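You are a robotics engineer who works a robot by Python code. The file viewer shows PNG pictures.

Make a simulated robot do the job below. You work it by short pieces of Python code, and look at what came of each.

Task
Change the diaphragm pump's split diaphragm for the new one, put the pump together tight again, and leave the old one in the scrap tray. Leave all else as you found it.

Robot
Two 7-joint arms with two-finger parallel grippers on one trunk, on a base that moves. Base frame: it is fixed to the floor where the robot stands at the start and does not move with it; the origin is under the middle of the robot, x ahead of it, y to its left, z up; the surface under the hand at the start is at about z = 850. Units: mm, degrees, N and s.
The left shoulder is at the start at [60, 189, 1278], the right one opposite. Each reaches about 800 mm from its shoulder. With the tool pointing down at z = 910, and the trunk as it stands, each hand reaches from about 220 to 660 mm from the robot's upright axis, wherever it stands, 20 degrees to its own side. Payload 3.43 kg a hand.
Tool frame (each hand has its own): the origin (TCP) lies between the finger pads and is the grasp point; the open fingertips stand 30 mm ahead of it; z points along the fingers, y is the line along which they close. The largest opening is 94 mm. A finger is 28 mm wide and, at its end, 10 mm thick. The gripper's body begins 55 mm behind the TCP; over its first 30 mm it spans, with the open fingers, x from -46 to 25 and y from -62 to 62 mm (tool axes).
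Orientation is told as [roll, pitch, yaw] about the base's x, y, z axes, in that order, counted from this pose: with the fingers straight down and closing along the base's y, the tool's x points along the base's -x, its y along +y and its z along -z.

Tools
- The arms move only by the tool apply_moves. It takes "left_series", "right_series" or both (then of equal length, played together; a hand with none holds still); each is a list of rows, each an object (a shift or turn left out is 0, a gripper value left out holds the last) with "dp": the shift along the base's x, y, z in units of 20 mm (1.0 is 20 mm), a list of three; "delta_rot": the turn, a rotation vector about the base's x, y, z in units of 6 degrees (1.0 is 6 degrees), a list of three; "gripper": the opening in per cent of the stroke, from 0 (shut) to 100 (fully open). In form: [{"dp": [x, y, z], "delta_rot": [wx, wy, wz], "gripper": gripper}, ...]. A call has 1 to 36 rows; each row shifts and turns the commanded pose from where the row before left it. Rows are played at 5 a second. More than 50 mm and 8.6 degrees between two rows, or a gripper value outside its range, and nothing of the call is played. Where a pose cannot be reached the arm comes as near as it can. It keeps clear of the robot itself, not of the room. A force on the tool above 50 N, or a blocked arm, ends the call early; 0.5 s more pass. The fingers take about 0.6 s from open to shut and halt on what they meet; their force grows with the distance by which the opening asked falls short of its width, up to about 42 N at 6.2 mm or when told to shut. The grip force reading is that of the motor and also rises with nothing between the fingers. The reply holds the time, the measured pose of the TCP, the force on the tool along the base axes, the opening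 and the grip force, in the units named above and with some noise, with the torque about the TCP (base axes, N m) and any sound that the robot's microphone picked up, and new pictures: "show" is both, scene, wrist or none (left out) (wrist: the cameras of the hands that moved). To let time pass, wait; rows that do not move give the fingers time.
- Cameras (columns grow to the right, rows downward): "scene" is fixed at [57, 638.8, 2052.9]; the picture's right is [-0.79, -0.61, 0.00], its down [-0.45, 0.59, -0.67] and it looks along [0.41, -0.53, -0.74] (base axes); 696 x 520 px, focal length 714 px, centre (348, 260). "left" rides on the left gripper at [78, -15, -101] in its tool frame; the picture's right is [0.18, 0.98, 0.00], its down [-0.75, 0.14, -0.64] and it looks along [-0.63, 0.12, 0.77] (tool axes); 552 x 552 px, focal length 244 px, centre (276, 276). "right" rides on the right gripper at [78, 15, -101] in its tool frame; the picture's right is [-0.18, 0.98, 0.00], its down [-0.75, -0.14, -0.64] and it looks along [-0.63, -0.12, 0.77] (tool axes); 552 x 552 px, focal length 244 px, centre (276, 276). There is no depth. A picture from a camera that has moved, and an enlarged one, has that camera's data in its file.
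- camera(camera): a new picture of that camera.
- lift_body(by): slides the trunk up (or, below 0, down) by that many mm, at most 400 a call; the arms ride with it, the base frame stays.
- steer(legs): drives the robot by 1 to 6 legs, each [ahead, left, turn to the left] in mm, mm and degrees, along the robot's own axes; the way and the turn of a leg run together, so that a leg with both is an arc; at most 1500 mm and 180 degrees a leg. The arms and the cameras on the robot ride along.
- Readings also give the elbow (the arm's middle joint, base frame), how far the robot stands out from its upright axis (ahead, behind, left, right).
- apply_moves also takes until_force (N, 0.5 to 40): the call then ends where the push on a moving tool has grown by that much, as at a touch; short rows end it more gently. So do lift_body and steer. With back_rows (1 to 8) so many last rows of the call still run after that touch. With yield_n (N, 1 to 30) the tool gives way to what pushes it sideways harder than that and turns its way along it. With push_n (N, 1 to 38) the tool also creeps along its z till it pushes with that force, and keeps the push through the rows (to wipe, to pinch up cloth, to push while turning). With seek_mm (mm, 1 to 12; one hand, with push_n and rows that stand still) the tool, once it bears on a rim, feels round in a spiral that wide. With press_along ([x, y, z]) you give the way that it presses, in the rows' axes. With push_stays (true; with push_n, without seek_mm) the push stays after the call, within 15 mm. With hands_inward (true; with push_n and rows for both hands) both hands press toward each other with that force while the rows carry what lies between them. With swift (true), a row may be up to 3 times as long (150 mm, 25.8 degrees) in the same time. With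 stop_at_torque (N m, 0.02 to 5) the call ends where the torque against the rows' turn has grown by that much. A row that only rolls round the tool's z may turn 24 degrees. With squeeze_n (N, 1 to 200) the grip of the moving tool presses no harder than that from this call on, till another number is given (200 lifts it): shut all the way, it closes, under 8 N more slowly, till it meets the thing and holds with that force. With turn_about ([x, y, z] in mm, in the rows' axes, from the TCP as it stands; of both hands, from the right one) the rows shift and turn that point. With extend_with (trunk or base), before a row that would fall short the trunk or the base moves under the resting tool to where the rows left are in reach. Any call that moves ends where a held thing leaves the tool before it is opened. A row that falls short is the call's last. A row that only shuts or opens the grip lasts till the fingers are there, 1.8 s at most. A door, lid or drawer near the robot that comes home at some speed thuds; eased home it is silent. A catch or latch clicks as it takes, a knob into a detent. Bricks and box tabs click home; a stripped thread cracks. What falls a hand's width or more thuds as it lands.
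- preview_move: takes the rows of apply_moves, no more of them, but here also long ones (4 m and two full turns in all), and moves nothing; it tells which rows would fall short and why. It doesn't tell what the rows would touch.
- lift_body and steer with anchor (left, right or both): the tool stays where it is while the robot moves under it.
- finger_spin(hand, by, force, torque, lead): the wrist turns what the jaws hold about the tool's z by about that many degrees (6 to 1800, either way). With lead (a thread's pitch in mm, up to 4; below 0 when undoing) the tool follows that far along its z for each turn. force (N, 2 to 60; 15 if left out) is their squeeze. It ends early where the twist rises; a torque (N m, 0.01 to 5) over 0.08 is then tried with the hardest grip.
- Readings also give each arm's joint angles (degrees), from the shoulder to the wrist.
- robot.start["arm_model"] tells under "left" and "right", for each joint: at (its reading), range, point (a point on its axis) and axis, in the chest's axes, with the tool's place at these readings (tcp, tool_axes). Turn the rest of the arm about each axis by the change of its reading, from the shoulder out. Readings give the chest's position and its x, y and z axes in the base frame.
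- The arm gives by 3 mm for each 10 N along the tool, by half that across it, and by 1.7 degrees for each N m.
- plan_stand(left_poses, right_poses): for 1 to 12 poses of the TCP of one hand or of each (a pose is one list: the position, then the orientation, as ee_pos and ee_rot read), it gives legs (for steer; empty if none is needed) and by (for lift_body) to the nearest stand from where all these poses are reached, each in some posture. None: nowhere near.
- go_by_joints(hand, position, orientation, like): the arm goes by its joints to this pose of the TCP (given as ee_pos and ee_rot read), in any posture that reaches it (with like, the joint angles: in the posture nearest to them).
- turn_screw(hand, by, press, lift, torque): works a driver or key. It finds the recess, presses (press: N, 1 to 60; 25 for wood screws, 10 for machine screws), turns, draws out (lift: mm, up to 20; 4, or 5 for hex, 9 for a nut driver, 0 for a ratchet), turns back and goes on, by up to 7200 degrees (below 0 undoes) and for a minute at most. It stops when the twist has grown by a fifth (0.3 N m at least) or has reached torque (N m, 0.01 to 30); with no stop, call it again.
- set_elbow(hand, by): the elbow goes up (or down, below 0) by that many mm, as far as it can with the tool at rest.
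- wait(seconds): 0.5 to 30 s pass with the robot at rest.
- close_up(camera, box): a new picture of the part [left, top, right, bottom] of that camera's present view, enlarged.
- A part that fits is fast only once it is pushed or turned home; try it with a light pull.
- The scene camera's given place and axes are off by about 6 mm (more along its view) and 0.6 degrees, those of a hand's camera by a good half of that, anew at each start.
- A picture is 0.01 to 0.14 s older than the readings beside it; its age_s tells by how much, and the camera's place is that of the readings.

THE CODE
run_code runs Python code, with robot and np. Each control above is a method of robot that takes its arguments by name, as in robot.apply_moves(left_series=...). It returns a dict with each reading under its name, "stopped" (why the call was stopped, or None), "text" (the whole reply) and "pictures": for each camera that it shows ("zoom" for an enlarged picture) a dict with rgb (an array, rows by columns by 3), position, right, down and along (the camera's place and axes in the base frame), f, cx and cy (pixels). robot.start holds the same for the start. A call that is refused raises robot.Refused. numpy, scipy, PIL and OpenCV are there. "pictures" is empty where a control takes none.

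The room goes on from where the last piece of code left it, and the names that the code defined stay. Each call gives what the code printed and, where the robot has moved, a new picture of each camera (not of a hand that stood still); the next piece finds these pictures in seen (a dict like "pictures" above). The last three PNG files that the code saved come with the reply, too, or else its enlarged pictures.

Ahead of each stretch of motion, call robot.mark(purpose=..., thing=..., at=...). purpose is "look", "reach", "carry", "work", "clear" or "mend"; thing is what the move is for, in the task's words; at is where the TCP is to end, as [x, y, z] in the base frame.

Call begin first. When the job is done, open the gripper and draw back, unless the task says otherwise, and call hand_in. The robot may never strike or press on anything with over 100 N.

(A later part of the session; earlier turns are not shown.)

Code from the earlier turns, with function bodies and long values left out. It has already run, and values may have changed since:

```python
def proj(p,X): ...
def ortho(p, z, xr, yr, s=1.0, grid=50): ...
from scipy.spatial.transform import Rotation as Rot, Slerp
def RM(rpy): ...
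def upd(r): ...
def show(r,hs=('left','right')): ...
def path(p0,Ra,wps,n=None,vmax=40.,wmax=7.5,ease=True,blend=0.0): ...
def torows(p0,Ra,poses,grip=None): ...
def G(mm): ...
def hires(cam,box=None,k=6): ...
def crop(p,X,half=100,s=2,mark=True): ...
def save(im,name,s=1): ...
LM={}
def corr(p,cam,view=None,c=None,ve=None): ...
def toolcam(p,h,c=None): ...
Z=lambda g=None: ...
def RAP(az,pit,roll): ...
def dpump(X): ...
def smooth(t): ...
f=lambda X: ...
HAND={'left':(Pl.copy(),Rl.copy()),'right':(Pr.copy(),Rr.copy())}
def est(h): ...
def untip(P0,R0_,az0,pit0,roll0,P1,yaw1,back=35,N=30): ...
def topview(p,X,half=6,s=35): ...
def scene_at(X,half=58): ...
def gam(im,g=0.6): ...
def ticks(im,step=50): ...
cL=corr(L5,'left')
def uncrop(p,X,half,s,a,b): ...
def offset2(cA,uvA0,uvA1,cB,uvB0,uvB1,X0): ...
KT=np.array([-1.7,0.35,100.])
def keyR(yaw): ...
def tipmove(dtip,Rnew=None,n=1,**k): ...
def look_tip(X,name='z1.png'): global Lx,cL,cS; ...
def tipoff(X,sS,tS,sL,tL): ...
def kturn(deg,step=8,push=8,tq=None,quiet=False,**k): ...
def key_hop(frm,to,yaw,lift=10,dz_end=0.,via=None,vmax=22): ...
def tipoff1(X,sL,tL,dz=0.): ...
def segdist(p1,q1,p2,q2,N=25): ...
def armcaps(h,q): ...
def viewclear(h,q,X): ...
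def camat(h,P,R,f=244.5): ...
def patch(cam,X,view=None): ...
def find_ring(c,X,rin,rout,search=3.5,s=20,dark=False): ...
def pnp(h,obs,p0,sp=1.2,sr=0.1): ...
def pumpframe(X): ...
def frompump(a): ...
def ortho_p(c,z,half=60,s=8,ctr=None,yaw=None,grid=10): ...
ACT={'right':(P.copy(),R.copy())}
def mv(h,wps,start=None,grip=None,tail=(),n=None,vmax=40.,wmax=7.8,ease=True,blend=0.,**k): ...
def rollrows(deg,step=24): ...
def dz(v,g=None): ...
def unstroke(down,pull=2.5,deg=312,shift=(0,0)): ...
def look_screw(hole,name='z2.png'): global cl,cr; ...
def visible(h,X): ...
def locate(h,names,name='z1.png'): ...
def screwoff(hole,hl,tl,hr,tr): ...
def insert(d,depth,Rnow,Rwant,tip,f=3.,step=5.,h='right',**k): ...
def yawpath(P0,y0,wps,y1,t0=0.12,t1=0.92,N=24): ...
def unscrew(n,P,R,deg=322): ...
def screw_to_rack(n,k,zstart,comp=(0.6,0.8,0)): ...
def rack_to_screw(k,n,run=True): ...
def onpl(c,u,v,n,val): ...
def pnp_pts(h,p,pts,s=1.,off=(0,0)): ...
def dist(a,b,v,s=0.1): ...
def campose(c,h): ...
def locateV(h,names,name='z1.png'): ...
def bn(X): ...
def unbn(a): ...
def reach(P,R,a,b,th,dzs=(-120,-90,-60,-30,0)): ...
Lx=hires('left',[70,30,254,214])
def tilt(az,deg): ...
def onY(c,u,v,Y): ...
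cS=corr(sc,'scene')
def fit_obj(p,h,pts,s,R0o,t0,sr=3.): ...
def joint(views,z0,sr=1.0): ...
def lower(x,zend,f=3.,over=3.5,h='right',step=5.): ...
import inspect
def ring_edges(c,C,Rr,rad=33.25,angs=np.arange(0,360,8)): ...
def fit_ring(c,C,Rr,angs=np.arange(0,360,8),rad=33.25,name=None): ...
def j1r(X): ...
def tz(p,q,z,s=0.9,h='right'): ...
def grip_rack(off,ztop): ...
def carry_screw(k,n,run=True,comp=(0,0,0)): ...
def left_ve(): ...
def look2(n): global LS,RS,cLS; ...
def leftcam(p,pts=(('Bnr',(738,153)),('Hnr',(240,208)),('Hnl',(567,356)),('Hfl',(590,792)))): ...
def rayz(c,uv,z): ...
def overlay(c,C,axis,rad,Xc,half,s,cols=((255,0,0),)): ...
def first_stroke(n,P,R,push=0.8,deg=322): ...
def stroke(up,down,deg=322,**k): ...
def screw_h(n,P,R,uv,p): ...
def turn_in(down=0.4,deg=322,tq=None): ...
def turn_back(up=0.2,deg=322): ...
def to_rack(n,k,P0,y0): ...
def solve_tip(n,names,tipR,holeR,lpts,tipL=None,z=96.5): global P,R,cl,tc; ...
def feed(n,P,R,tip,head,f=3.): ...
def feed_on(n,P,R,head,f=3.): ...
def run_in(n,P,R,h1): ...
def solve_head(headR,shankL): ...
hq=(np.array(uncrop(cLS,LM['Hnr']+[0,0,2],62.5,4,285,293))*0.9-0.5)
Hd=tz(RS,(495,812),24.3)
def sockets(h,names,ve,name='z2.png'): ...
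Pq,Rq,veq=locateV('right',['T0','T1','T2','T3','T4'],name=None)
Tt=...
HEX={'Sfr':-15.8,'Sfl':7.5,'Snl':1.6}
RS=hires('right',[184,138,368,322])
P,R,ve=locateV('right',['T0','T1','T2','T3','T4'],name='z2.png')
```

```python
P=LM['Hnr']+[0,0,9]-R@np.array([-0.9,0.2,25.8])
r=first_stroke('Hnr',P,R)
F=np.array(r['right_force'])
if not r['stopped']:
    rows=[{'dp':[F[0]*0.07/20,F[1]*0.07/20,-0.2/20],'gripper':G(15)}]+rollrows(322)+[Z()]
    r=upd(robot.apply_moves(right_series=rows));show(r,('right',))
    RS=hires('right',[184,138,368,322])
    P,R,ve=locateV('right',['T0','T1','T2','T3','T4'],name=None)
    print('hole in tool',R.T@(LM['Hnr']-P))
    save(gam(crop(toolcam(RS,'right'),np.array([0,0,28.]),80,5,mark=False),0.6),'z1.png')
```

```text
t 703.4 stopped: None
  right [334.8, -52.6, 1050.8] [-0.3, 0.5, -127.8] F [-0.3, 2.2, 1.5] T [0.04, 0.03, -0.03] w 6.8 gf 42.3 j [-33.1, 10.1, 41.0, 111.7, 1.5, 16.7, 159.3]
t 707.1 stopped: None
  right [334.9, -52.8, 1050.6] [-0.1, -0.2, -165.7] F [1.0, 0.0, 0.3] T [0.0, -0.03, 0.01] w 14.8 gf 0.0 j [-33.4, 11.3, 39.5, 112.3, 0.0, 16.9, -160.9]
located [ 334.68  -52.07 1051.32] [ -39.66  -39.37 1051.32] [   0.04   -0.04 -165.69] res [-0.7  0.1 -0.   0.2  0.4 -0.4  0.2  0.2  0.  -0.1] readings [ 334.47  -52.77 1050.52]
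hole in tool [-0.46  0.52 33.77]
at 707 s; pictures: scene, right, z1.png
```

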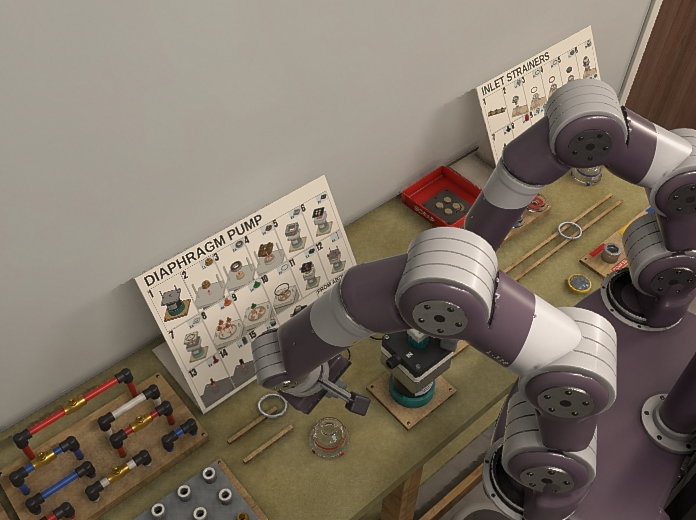

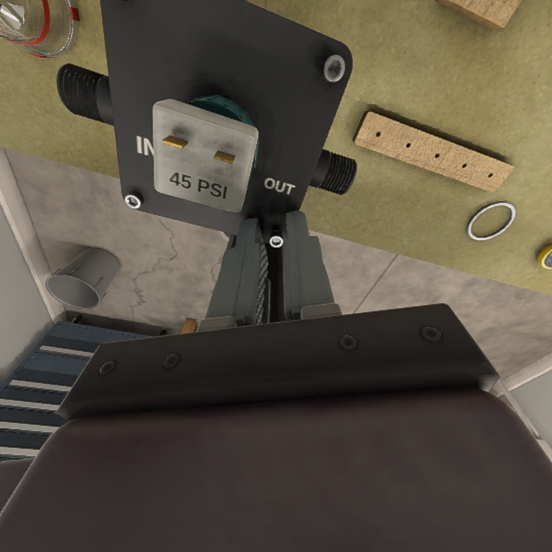

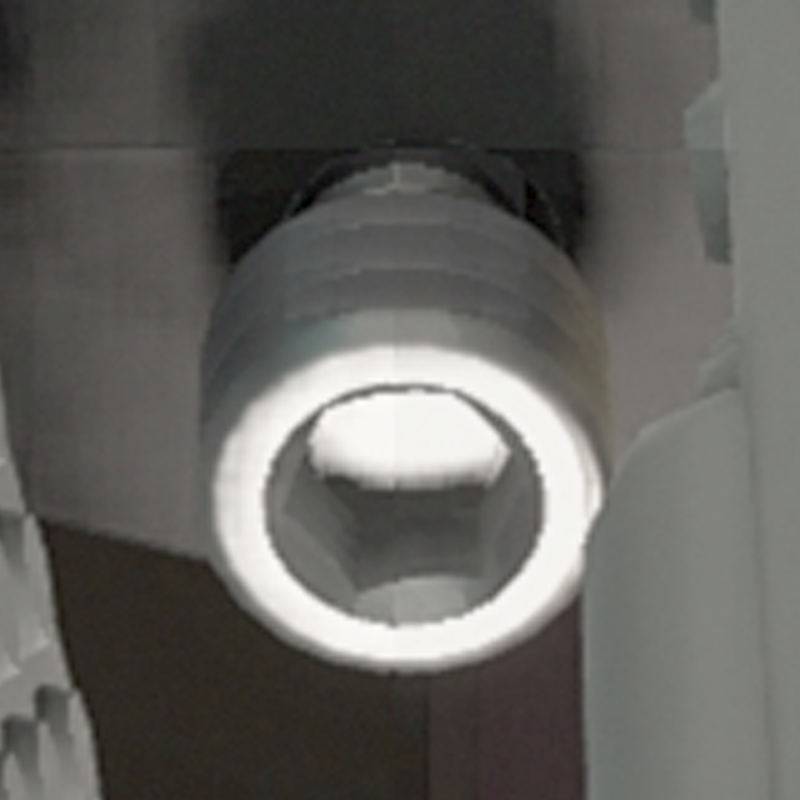

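```python
tc=toolcam(RS,'right')
h1=screw_h('Hnr',P,R,np.array(uncrop(tc,np.array([0,0,28.]),80,5,405,505)),RS)
r=run_in('Hnr',P,R,8.65)
if r['stopped']:
    robot.mark(purpose='clear',thing='head screw nr',at=(LM['Hnr']+[0,0,50]).tolist())
    r=upd(robot.apply_moves(right_series=[Z(G(16))]));show(r)
    sockets('right',['Snr'],np.zeros(6))
```

```text
head top over the pump head [9.09] res [ 4.98 -0.01] in tool [-0.46  0.52 24.68]
free strokes 4 net 0.44351862743460513
t 711.2 stopped: None
  right [333.8, -52.3, 1051.4] [-0.3, 0.0, -127.9] F [-1.6, 2.9, 0.6] T [0.01, 0.05, -0.03] w 7.2 gf 41.8 j [-33.1, 10.3, 40.7, 111.6, 1.4, 17.3, 159.6]
t 718.5 stopped: None
  right [333.6, -52.5, 1051.1] [-0.4, 0.0, -128.1] F [-1.7, -1.2, -0.1] T [0.03, 0.01, -0.04] w 6.5 gf 41.7 j [-33.2, 11.0, 39.7, 112.2, 1.1, 17.1, 160.2]
t 726.3 stopped: None
  right [334.6, -52.1, 1050.3] [-0.4, 0.0, -127.9] F [-4.0, 1.6, -0.4] T [0.05, 0.05, -0.02] w 6.6 gf 42.4 j [-33.1, 10.6, 40.0, 111.9, 1.1, 17.5, 160.0]
t 733.9 stopped: None
  right [335.1, -51.7, 1049.6] [-0.4, 0.1, -127.7] F [0.1, 2.7, 0.4] T [0.15, 0.01, 0.03] w 7.1 gf 42.2 j [-33.1, 11.2, 39.2, 112.6, 1.7, 17.0, 159.1]
t 741.4 stopped: stopped in row 14 (right hand): the torque grew by the amount asked; the commanded pose is now the measured one
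  right [334.1, -51.2, 1049.9] [-0.5, 0.5, -46.6] F [0.0, -0.8, 0.2] T [0.01, 0.01, 0.01] w 6.7 gf 41.9 j [-33.3, 12.0, 38.1, 112.8, 1.3, 17.6, 78.6]
t 742.1 stopped: None
  left [404.5, 200.8, 1139.6] [-27.8, -3.9, -7.8] F [-0.4, -0.9, 0.4] T [0.01, 0.01, -0.02] w 3.0 gf 42.3 j [22.8, 7.2, 35.9, 102.1, 33.5, 51.7, -56.4]
  right [334.5, -50.9, 1050.2] [-0.5, 0.5, -46.6] F [0.1, -0.3, 0.2] T [0.0, -0.01, -0.01] w 15.6 gf 0.0 j [-33.3, 12.0, 38.0, 112.7, 1.2, 17.8, 78.6]
at 742 s; pictures: scene, right, z2.png
```

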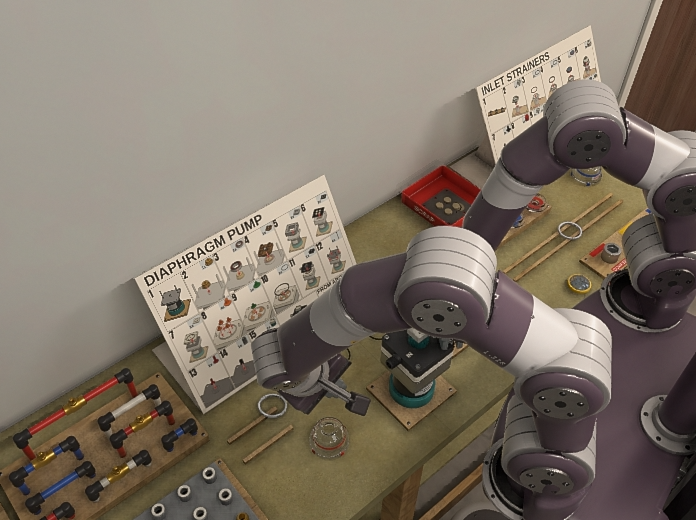

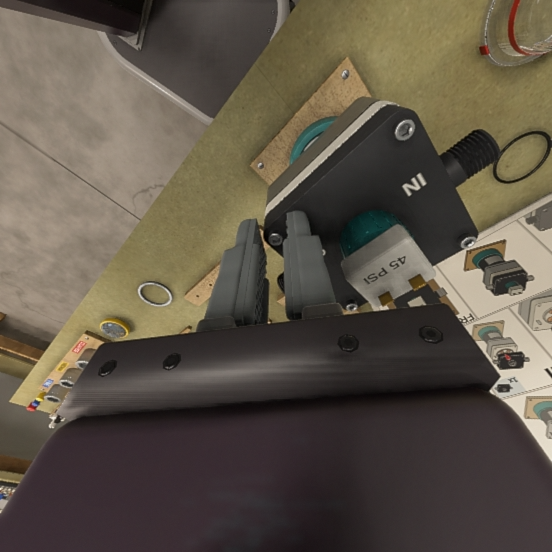

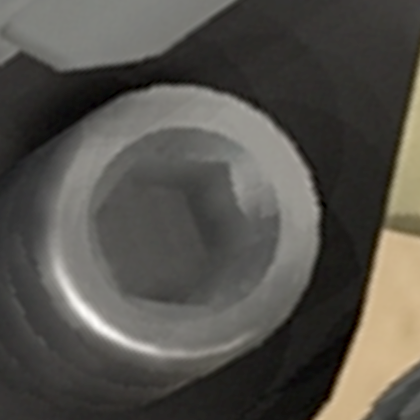

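```python
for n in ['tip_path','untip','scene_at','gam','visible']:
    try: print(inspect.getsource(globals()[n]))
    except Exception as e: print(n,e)
for k in ['HAND','CMD','KEYGRIP','KTIP0','KD0','KD','KZ','Pg','Rg','tip_t','d_t','LPRE','Pl0','Rl0','tipw','bend','YAWNOW']:
    print(k,globals().get(k))
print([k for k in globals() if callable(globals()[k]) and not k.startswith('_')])
X=LM['Snr'];c=corr(patch('right',X),'right')
im=ortho(c,X[2],(X[0]-5,X[0]+4),(X[1]-4,X[1]+5),70,0).astype(float);im=np.clip((im-35)*2.6,0,255).astype(np.uint8);save(im,'z1.png')
```

```text
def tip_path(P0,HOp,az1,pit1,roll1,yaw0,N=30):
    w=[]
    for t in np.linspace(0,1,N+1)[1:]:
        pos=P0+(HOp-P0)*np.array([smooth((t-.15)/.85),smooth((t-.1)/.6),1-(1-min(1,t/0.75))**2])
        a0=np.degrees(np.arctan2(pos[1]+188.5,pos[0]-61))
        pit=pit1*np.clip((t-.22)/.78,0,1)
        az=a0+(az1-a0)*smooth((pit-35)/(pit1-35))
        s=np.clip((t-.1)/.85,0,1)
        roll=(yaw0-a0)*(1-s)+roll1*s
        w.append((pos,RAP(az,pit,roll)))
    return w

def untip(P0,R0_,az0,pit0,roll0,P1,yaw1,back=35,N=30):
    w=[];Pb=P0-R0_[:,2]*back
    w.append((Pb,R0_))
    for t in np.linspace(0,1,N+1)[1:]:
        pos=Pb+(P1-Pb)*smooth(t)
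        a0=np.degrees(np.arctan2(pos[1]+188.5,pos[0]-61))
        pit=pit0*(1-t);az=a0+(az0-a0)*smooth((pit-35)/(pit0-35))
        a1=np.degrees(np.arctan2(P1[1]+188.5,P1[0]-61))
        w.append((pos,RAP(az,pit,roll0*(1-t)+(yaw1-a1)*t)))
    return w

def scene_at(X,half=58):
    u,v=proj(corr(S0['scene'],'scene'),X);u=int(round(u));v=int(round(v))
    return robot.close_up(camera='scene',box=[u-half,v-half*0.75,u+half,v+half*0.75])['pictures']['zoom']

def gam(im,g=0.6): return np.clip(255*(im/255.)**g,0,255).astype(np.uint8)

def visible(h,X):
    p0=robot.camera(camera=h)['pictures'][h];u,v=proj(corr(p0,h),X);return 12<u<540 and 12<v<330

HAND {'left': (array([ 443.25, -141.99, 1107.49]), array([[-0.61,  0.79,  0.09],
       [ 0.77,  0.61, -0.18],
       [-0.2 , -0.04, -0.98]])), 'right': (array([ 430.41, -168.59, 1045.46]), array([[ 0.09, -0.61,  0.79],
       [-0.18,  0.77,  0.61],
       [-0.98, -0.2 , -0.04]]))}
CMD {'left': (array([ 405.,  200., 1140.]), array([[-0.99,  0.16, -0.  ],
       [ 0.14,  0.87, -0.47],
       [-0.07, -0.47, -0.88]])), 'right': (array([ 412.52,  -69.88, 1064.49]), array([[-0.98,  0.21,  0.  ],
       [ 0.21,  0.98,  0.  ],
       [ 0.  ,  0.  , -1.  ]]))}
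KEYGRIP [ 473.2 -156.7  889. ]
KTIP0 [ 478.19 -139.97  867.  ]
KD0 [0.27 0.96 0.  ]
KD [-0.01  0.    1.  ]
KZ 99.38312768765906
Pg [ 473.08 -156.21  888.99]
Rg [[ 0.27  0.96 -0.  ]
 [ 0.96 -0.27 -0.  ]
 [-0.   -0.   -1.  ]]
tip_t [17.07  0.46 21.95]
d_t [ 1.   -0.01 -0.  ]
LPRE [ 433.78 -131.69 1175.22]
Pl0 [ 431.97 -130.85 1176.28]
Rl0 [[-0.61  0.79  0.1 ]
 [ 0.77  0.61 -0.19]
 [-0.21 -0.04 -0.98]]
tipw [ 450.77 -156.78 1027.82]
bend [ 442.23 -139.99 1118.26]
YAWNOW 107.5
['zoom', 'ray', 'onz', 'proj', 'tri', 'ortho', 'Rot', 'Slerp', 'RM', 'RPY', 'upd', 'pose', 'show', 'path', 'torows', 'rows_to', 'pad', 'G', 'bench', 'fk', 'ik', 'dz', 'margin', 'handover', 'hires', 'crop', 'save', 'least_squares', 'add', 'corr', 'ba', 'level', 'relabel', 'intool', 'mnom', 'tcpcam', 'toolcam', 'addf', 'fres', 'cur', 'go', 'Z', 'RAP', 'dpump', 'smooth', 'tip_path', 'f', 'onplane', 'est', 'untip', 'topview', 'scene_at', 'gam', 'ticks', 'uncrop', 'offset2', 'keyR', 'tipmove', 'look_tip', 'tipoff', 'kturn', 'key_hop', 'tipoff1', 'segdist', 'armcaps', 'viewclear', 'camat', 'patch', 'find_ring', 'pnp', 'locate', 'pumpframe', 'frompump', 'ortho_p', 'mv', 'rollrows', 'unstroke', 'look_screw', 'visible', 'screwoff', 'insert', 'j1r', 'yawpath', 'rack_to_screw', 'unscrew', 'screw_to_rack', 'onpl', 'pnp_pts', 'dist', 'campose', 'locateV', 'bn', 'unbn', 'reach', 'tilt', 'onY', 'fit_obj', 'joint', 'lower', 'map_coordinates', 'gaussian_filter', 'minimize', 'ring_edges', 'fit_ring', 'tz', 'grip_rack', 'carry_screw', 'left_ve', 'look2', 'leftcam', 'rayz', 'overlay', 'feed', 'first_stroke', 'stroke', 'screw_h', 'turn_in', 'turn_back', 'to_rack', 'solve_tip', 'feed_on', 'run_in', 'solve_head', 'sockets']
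at 742 s; pictures: z1.png
```

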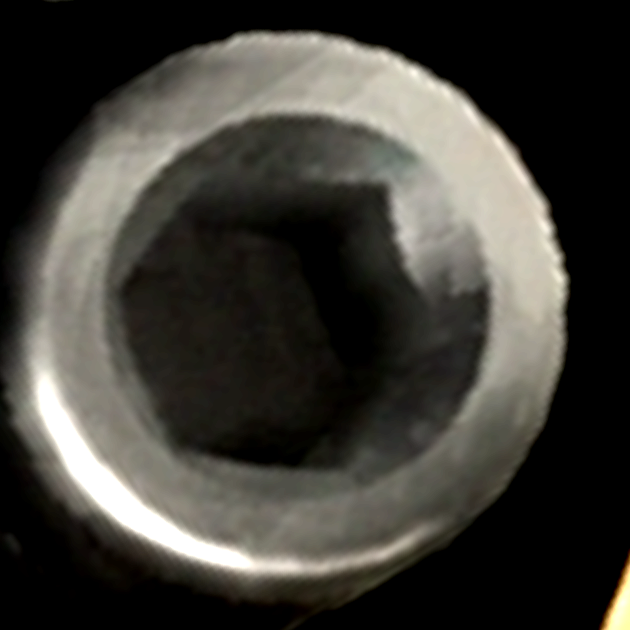

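```python
HEX['Snr']=22.
SH=np.array([36.,-21.,0]);RHO=RAP(38,88,12);HOR=HAND['right'][0]+SH
WAIT=HOR-RHO[:,2]*45
def a0r(p): return np.degrees(np.arctan2(p[1]+209.5,p[0]-96))
def right_to_wait(P0,yaw0,N=36):
    pts=np.array([P0,P0+[0,0,24],P0+[10,-40,40],[385,-190,1085],WAIT+[-8,-8,14],WAIT])
    ts=[0,0.1,0.22,0.5,0.85,1];w=[]
    for t in np.linspace(0,1,N+1)[1:]:
        pos=np.array([np.interp(t,ts,pts[:,k]) for k in range(3)])
        a0=a0r(pos);pit=88*np.clip((t-.25)/.75,0,1);az=a0+(38-a0)*smooth((pit-35)/53)
        s=np.clip((t-.05)/.8,0,1);roll=(yaw0-a0)*(1-s)+12*s
        w.append((pos,RAP(az,pit,roll)))
    return w
P0r=np.array([334.4,-52.,1049.6]);R0r=RM([-0.3,0.3,-46.6])
psr=path(P0r,R0r,right_to_wait(P0r,-46.6),vmax=32,wmax=8.2,blend=0.4);n=len(psr)
P0l=np.array([404.8,200.4,1139.8]);R0l=RM([-27.8,-3.9,-7.8]);T0=P0l+R0l@KT
R1l=keyR(HEX['Sfl']);T1=LM['Sfl']+[0,0,3.]
sl=Slerp([0,1],Rot.from_matrix([R0l,R1l]));psl=[]
for i in range(1,n+1):
    t=np.clip((i-5)/(n-5),0,1);s=smooth(min(1,t/0.85))
    q=T0+(T1-T0)*s;q[2]=T0[2]+(T1[2]-T0[2])*smooth((t-0.45)/0.55);Q=sl(s).as_matrix();psl.append((q-Q@KT,Q))
rowsR=torows(P0r,R0r,psr,np.r_[[G(16)]*6,np.linspace(G(16),G(30),n-6)])+[Z()];rowsL=torows(P0l,R0l,psl)+[Z()]
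print(n,robot.preview_move(left_series=rowsL,right_series=rowsR)['text'])
print([round(min(dpump(q+Q@np.array([a,b,c])) for a,b,c in((14,18,30),(-14,18,30),(14,-18,30),(-14,-18,30),(100,15,-90),(25,62,-55),(25,-62,-55)))) for q,Q in psr])
print([(q+Q@KT).round().tolist() for q,Q in psl][-8:])
Lnow=hires('left',[230,130,322,222]);save(np.hstack([Lx['rgb'],Lnow['rgb']]),'z1.png')
```

```text
19 every row is in reach
[11, 19, 34, 40, 43, 52, 68, 84, 91, 97, 97, 97, 101, 107, 114, 120, 116, 113, 112]
[[421.0, 62.0, 1051.0], [424.0, 45.0, 1048.0], [426.0, 30.0, 1044.0], [428.0, 18.0, 1039.0], [430.0, 10.0, 1034.0], [430.0, 8.0, 1030.0], [430.0, 8.0, 1027.0], [430.0, 8.0, 1026.0]]
Traceback (most recent call last):
  File "code168", line 26, in <module>
    Lnow=hires('left',[230,130,322,222]);save(np.hstack([Lx['rgb'],Lnow['rgb']]),'z1.png')
                                              ~~~~~~~~~^^^^^^^^^^^^^^^^^^^^^^^^^
ValueError: all the input array dimensions except for the concatenation axis must match exactly, but along dimension 0, the array at index 0 has size 1104 and the array at index 1 has size 552
at 742 s; pictures: scene, 1581_zoom.png
```

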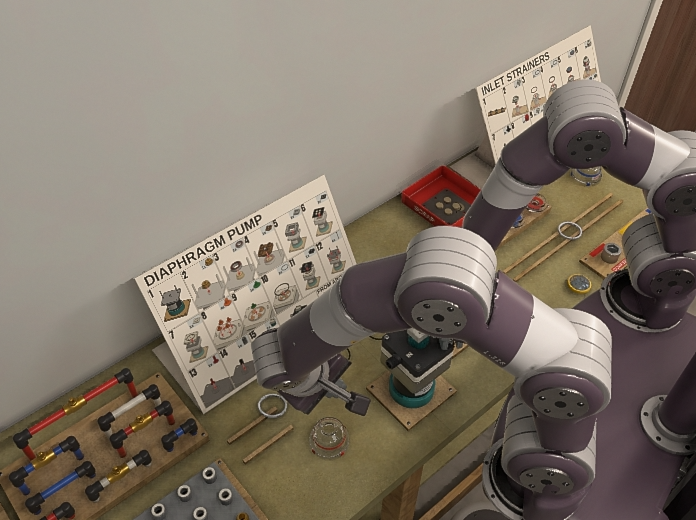

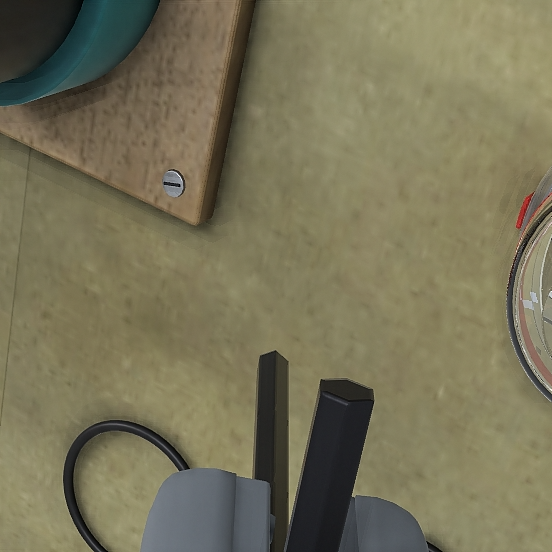

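```python
print(proj(toolcam(Lnow,'left'),KT+[2.31,0,0]))
robot.mark(purpose='carry',thing='hex key to the far left head screw',at=(T1-R1l@KT).tolist())
r=upd(robot.apply_moves(left_series=rowsL,right_series=rowsR));show(r)
ACT['right']=(WAIT,RHO);YAWNOW=HEX['Sfl']
look_tip(LM['Sfl'])
```

```text
[275.14 350.53]
t 747.4 stopped: None
  left [428.4, 9.0, 1125.7] [-0.3, 0.7, 7.6] F [-0.2, 0.0, -0.3] T [0.04, -0.03, -0.07] w 3.0 gf 41.9 j [-24.8, 16.0, 25.5, 100.2, 1.1, 38.6, 31.6]
  right [430.5, -217.2, 1045.9] [-79.7, -78.0, 117.8] F [-0.7, -0.1, -0.6] T [-0.05, 0.0, -0.02] w 29.7 gf 0.1 j [37.0, 30.8, 77.5, 79.6, -74.7, -90.0, -19.5]
tip by readings [-0.84  1.07  2.92] [-0.35  0.7   7.62]
at 747 s; pictures: scene, right, left, z1.png
```

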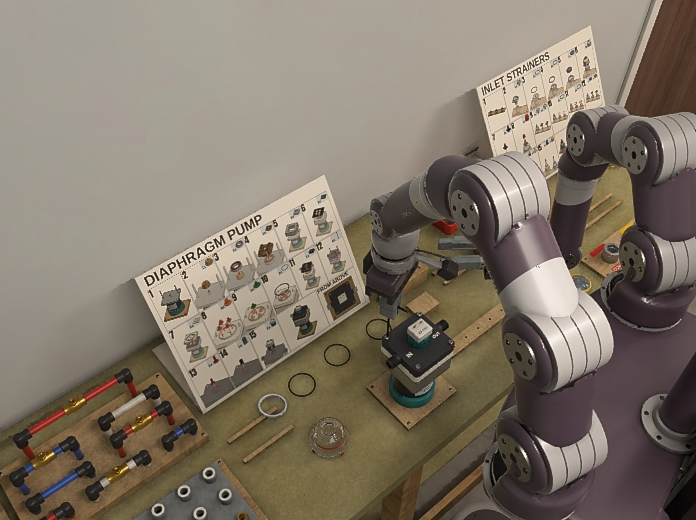

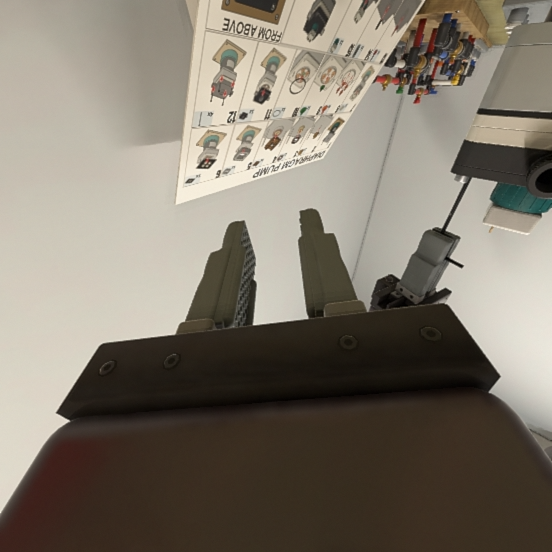

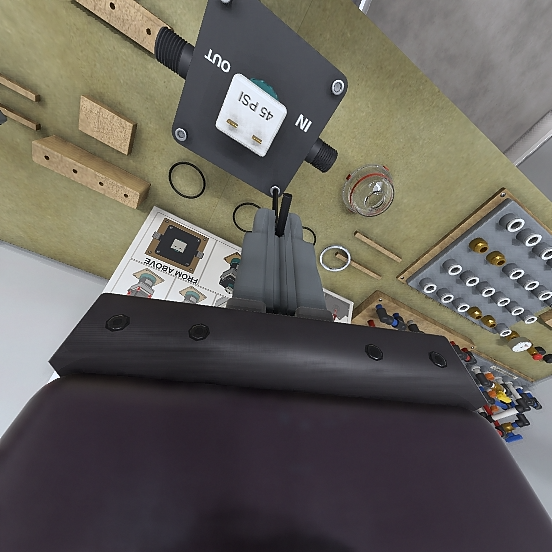

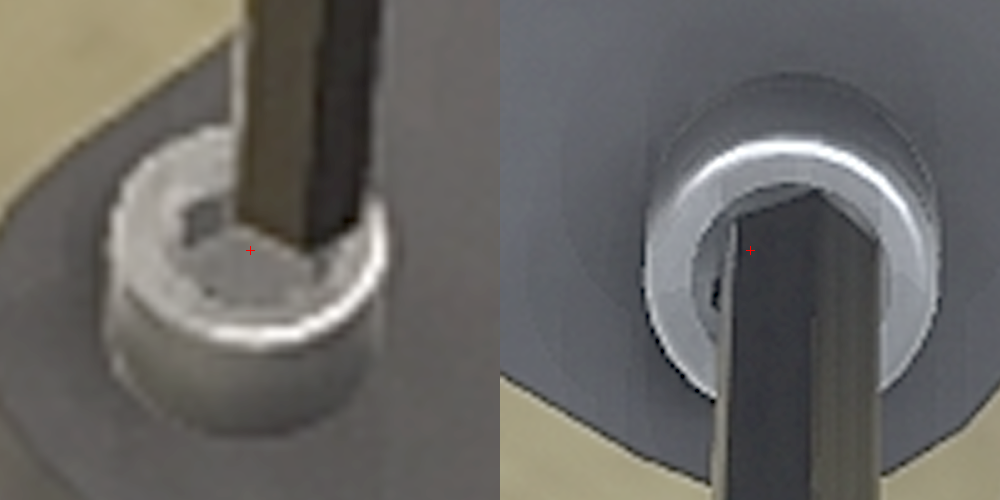

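```python
def look3(X):
    global cR3
    look_tip(X);cR3=corr(patch('right',X),'right')
    save(np.hstack([gam(crop(cS,X,25,10)),gam(crop(cL,X,50,5)),gam(crop(cR3,X,50,5))]),'z1.png')
look3(LM['Sfl'])
```

```text
tip by readings [-0.84  1.07  2.92] [-0.35  0.7   7.62]
at 747 s; pictures: z1.png
```

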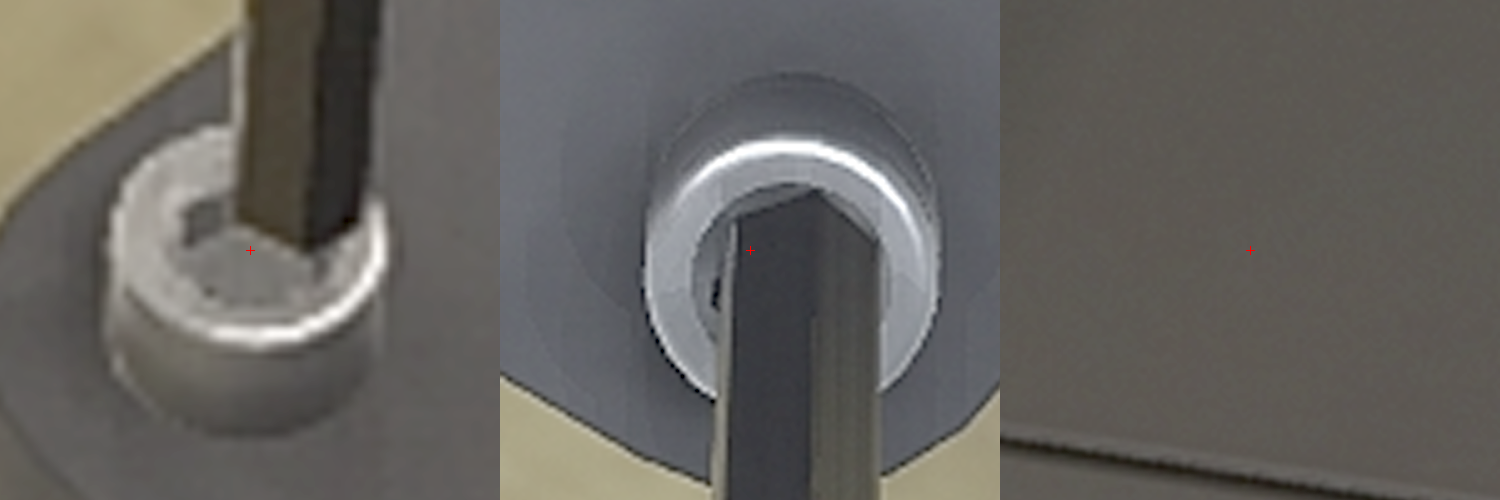

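```python
d=tipoff(LM['Sfl'],(250,235),(362,221),(293,278),(315,190))
d1=tipoff1(LM['Sfl'],(293,278),(315,190),dz=d[2])
def key_in(d,yaw,X):
    robot.mark(purpose='work',thing='hex key into the head screw',at=(X+[0,0,97.3]).tolist())
    P,R=est('left');Rn=keyR(yaw)
    w=np.degrees(Rot.from_matrix(Rn@R.T).as_rotvec())
    rows=[{'dp':[-d[0]/20,-d[1]/20,-max(0,d[2]-1.2)/20],'delta_rot':(w/6).tolist()}]+[dz(-1.0)]*6
    z0=P[2]
    r=upd(robot.apply_moves(left_series=rows,turn_about=(R@KT).tolist(),until_force=4));show(r,('left',))
    P1,R1=est('left');print('sank below the top by',-(P1[2]-z0+d[2]))
    return r
r=key_in(d,HEX['Sfl'],LM['Sfl'])
look_tip(LM['Sfl'])
```

```text
tip offset [-1.31 -0.18  3.11] res [ 0.24  0.2  -0.04  0.14]
tip offset [-1.28 -0.2   3.08]
t 749.3 stopped: stopped in row 7 (left hand): the force on the tool changed by as much as was asked; the commanded pose now lies on the row's line, as far along as the tool got
  left [429.4, 8.7, 1119.5] [0.0, 0.6, 7.6] F [-2.0, 0.5, -1.1] T [0.03, 0.12, 0.01] w 3.0 gf 42.0 j [-25.0, 16.8, 25.8, 99.8, 0.4, 38.0, 32.3]
sank below the top by 2.5436014920299472
tip by readings [ 0.34  1.41 -2.73] [0.04 0.63 7.63]
at 749 s; pictures: scene, left, z1.png
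```

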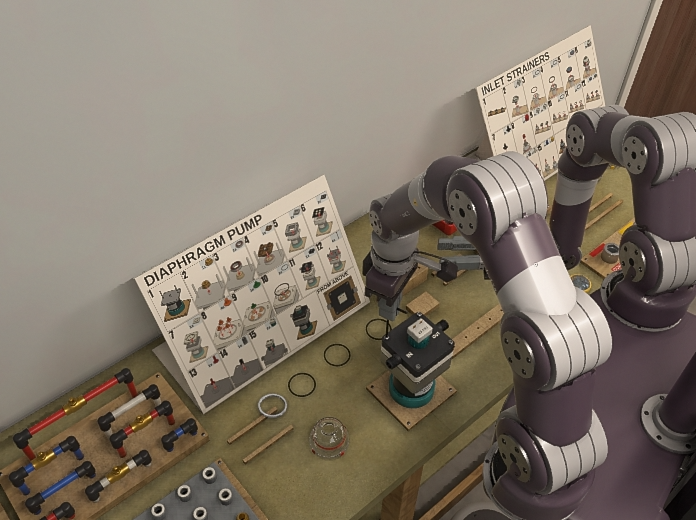

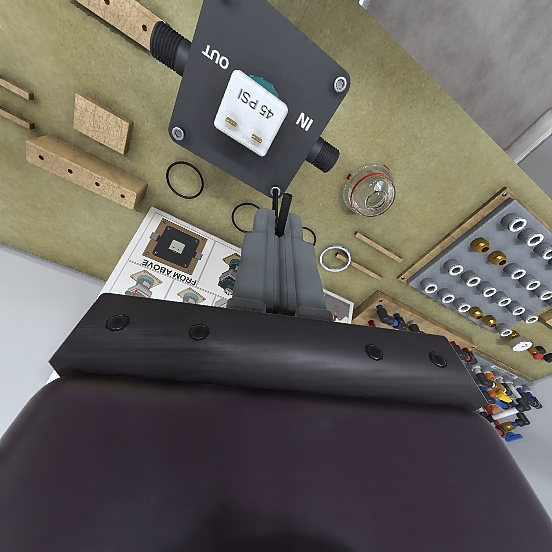

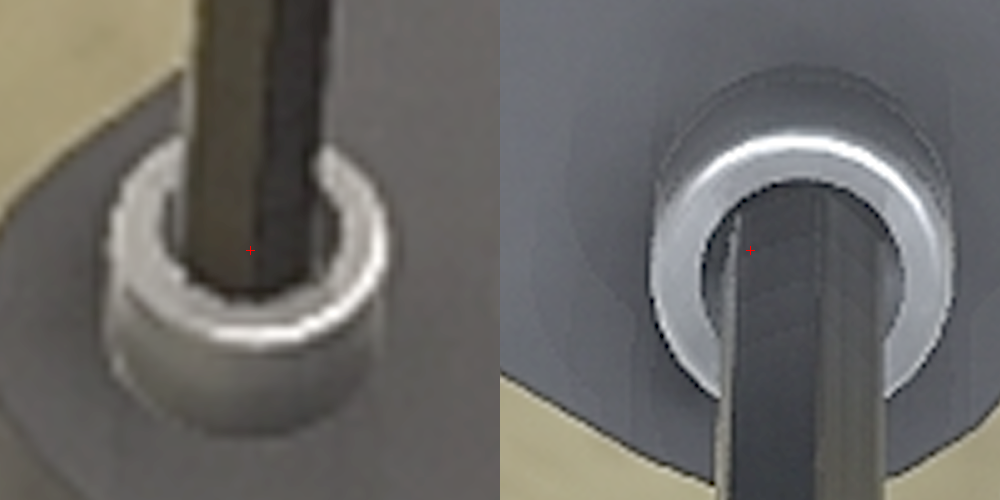

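```python
robot.mark(purpose='work',thing='head screw fl',at=(LM['Sfl']+[0,0,97.3]).tolist())
r=kturn(-75,step=2.5,push=6,tq=0.3);print(r['text'].split('\n')[-2:])
look_tip(LM['Sfl'])
Lk1=Lx
```

```text
t 752.4 stopped: stopped in row 9 (left hand): the torque grew by the amount asked; the commanded pose is now the measured one
  left [429.4, 9.0, 1119.3] [0.2, 0.6, -11.5] F [-1.7, -0.3, -0.6] T [-0.03, 0.01, 0.2] w 3.1 gf 42.0 j [-25.1, 16.9, 25.8, 99.6, -0.1, 38.2, 13.9]
['chest axes: [[1.0, 0.0, -0.0011], [0.0, 1.0, 0.0008], [0.0011, -0.0008, 1.0]]', 'stopped in row 9 (left hand): the torque grew by the amount asked; the commanded pose is now the measured one']
tip by readings [ 0.58  1.04 -3.37] [  0.2    0.56 -11.41]
at 752 s; pictures: scene, left, z1.png
```

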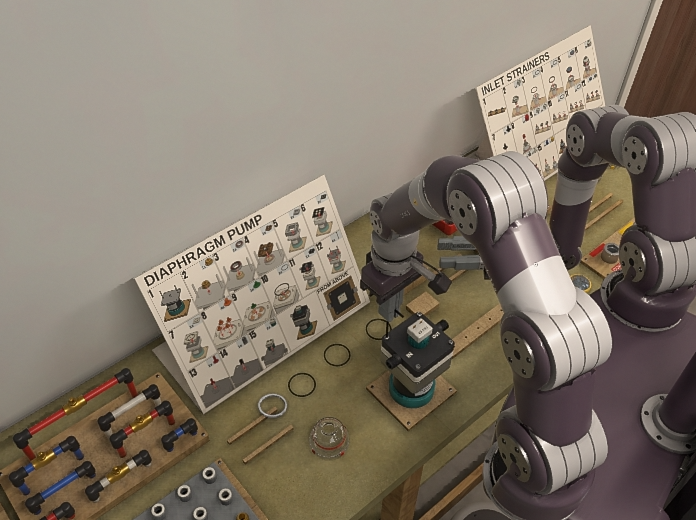

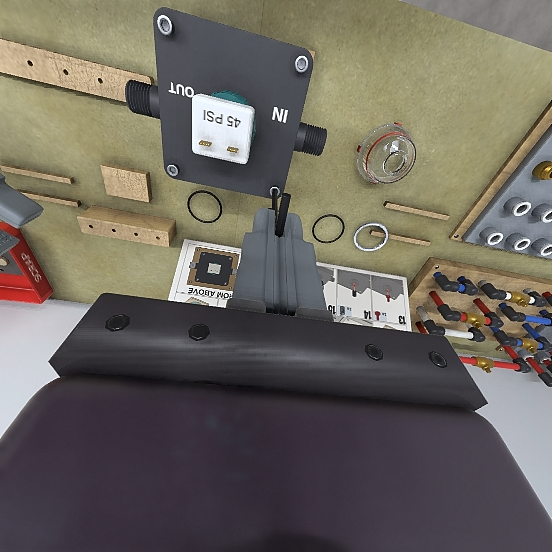

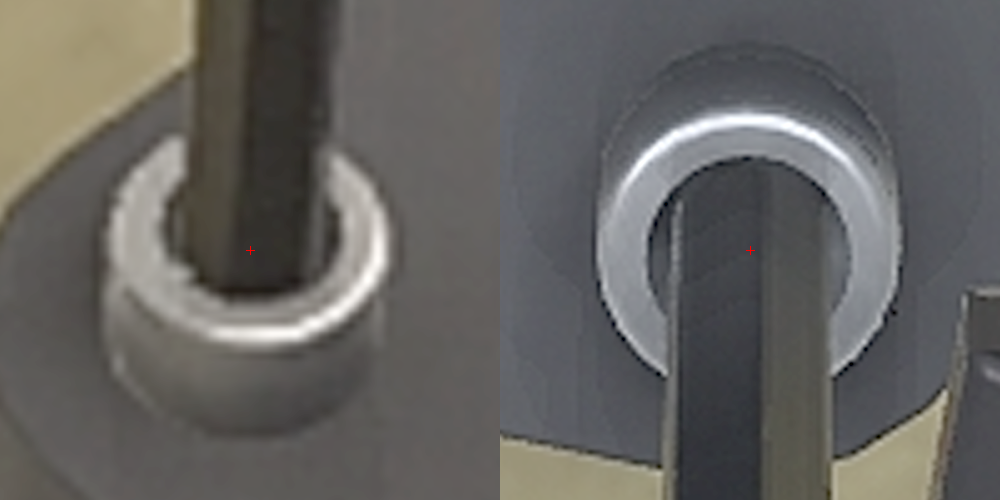

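```python
def kmore(deg,step=1.5):
    P,R=est('left');n=int(np.ceil(abs(deg)/step))
    rows=[{'dp':[0,0,0],'delta_rot':[0,0,deg/n/6]}]*n+[Z(),Z()]
    r=upd(robot.apply_moves(left_series=rows,turn_about=(R@KT).tolist(),push_n=6,press_along=[0,0,-1]));show(r,('left',))
    for ln in r['text'].split('\n'):
        if any(w in ln for w in('sound','heard','click','crack')): print('  >>',ln)
    return r
r=kmore(-4)
look_tip(LM['Sfl']);save(np.hstack([Lnow['rgb'],Lk1['rgb'],Lx['rgb']]),'z2.png')
```

```text
t 753.5 stopped: None
  left [429.3, 9.0, 1119.3] [0.3, 0.5, -14.8] F [-2.6, 0.7, 6.3] T [0.01, 0.05, 0.32] w 3.1 gf 42.0 j [-25.2, 17.1, 25.8, 99.5, -0.3, 38.2, 10.6]
tip by readings [ 0.78  0.94 -2.98] [  0.31   0.57 -14.82]
at 754 s; pictures: scene, left, z1.png, z2.png
```

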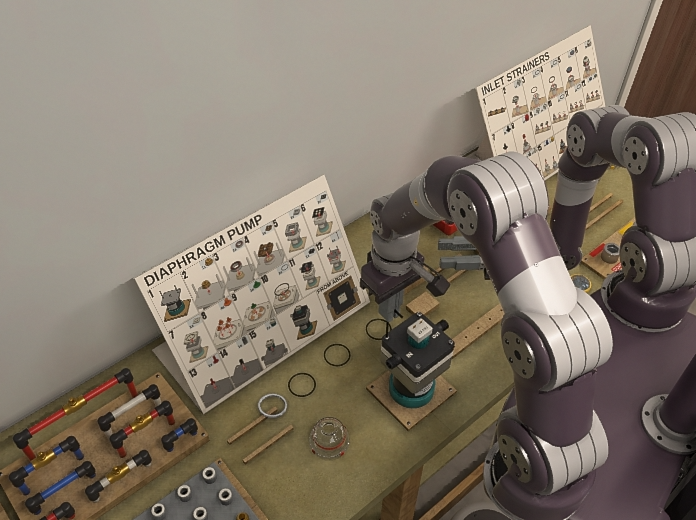

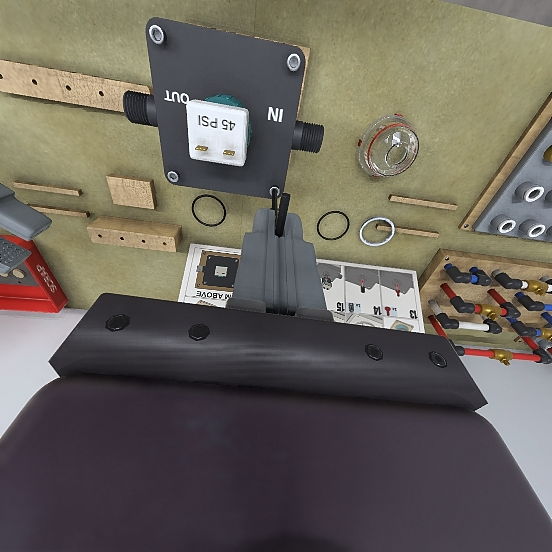

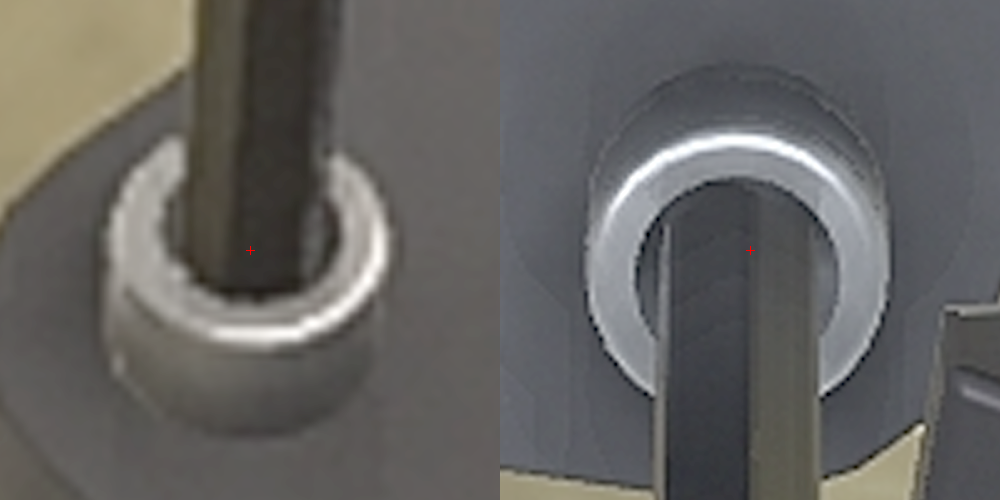

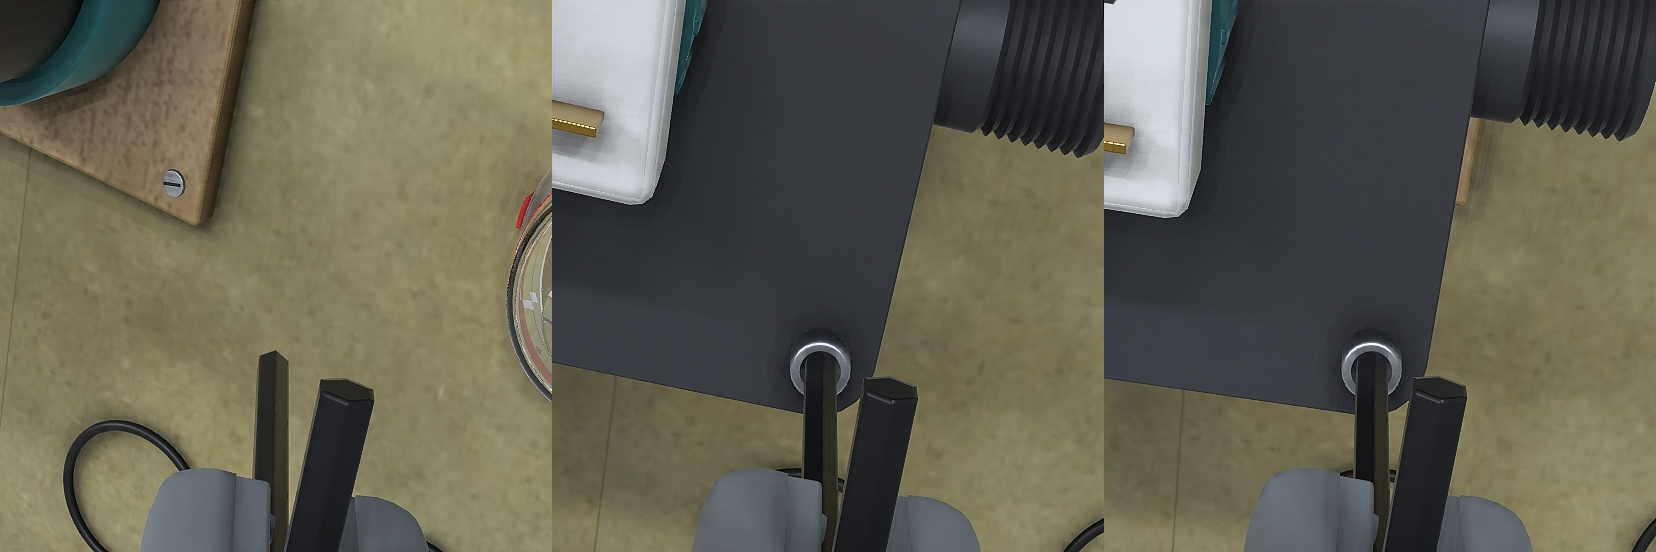

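```python
r=kmore(-8,step=2)
Lk2=Lx;look_tip(LM['Sfl']);save(np.hstack([Lnow['rgb'],Lk2['rgb'],Lx['rgb']]),'z2.png')
```

```text
t 754.9 stopped: None
  left [429.2, 9.1, 1119.3] [0.3, 0.4, -22.8] F [-2.1, 1.0, 6.6] T [0.03, 0.05, 0.4] w 3.1 gf 42.3 j [-25.2, 17.0, 25.9, 99.5, -0.5, 38.1, 2.8]
tip by readings [ 1.54  1.6  -3.18] [  0.3    0.45 -22.76]
at 755 s; pictures: scene, left, z1.png, z2.png
```

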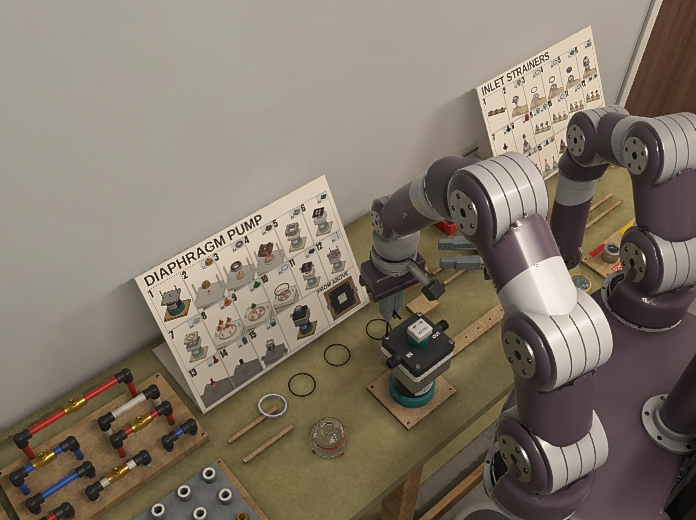

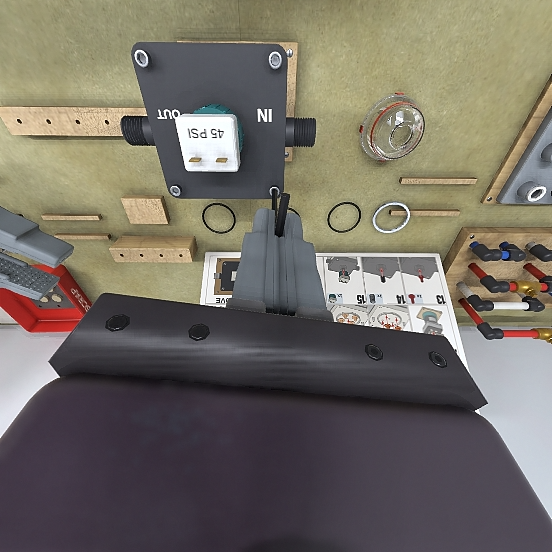

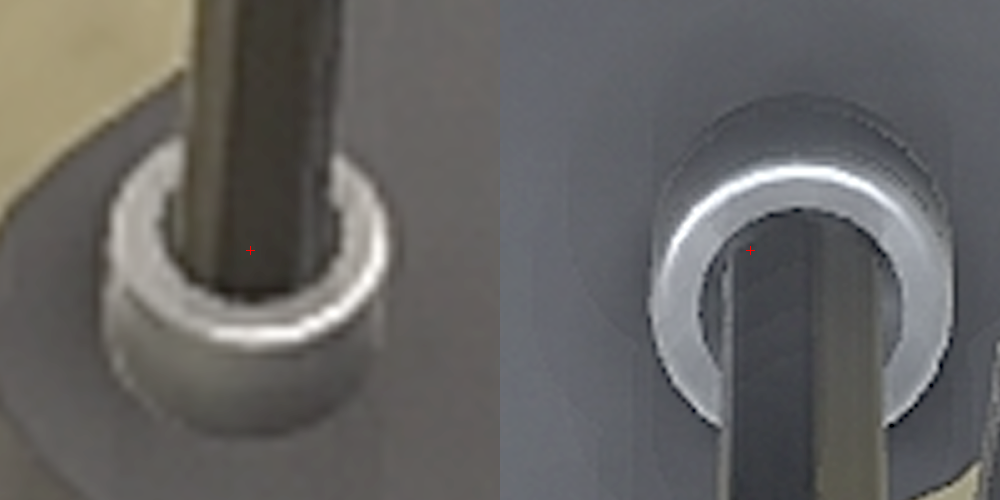

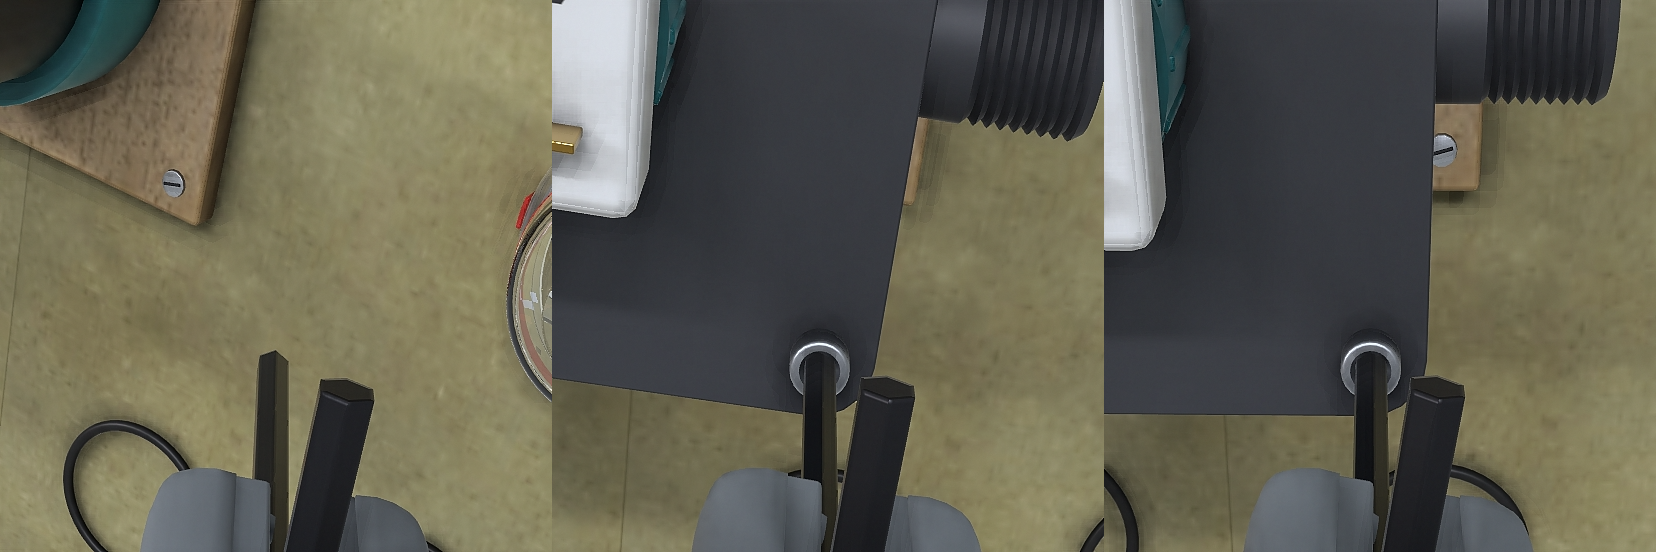

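```python
q=robot.camera(camera='left');print([k for k in q]);print(q['text'][:600])
```

```text
['stopped', 'text', 'taken', 'pictures']
taken
at 755 s; pictures: none, as the robot has not moved
```

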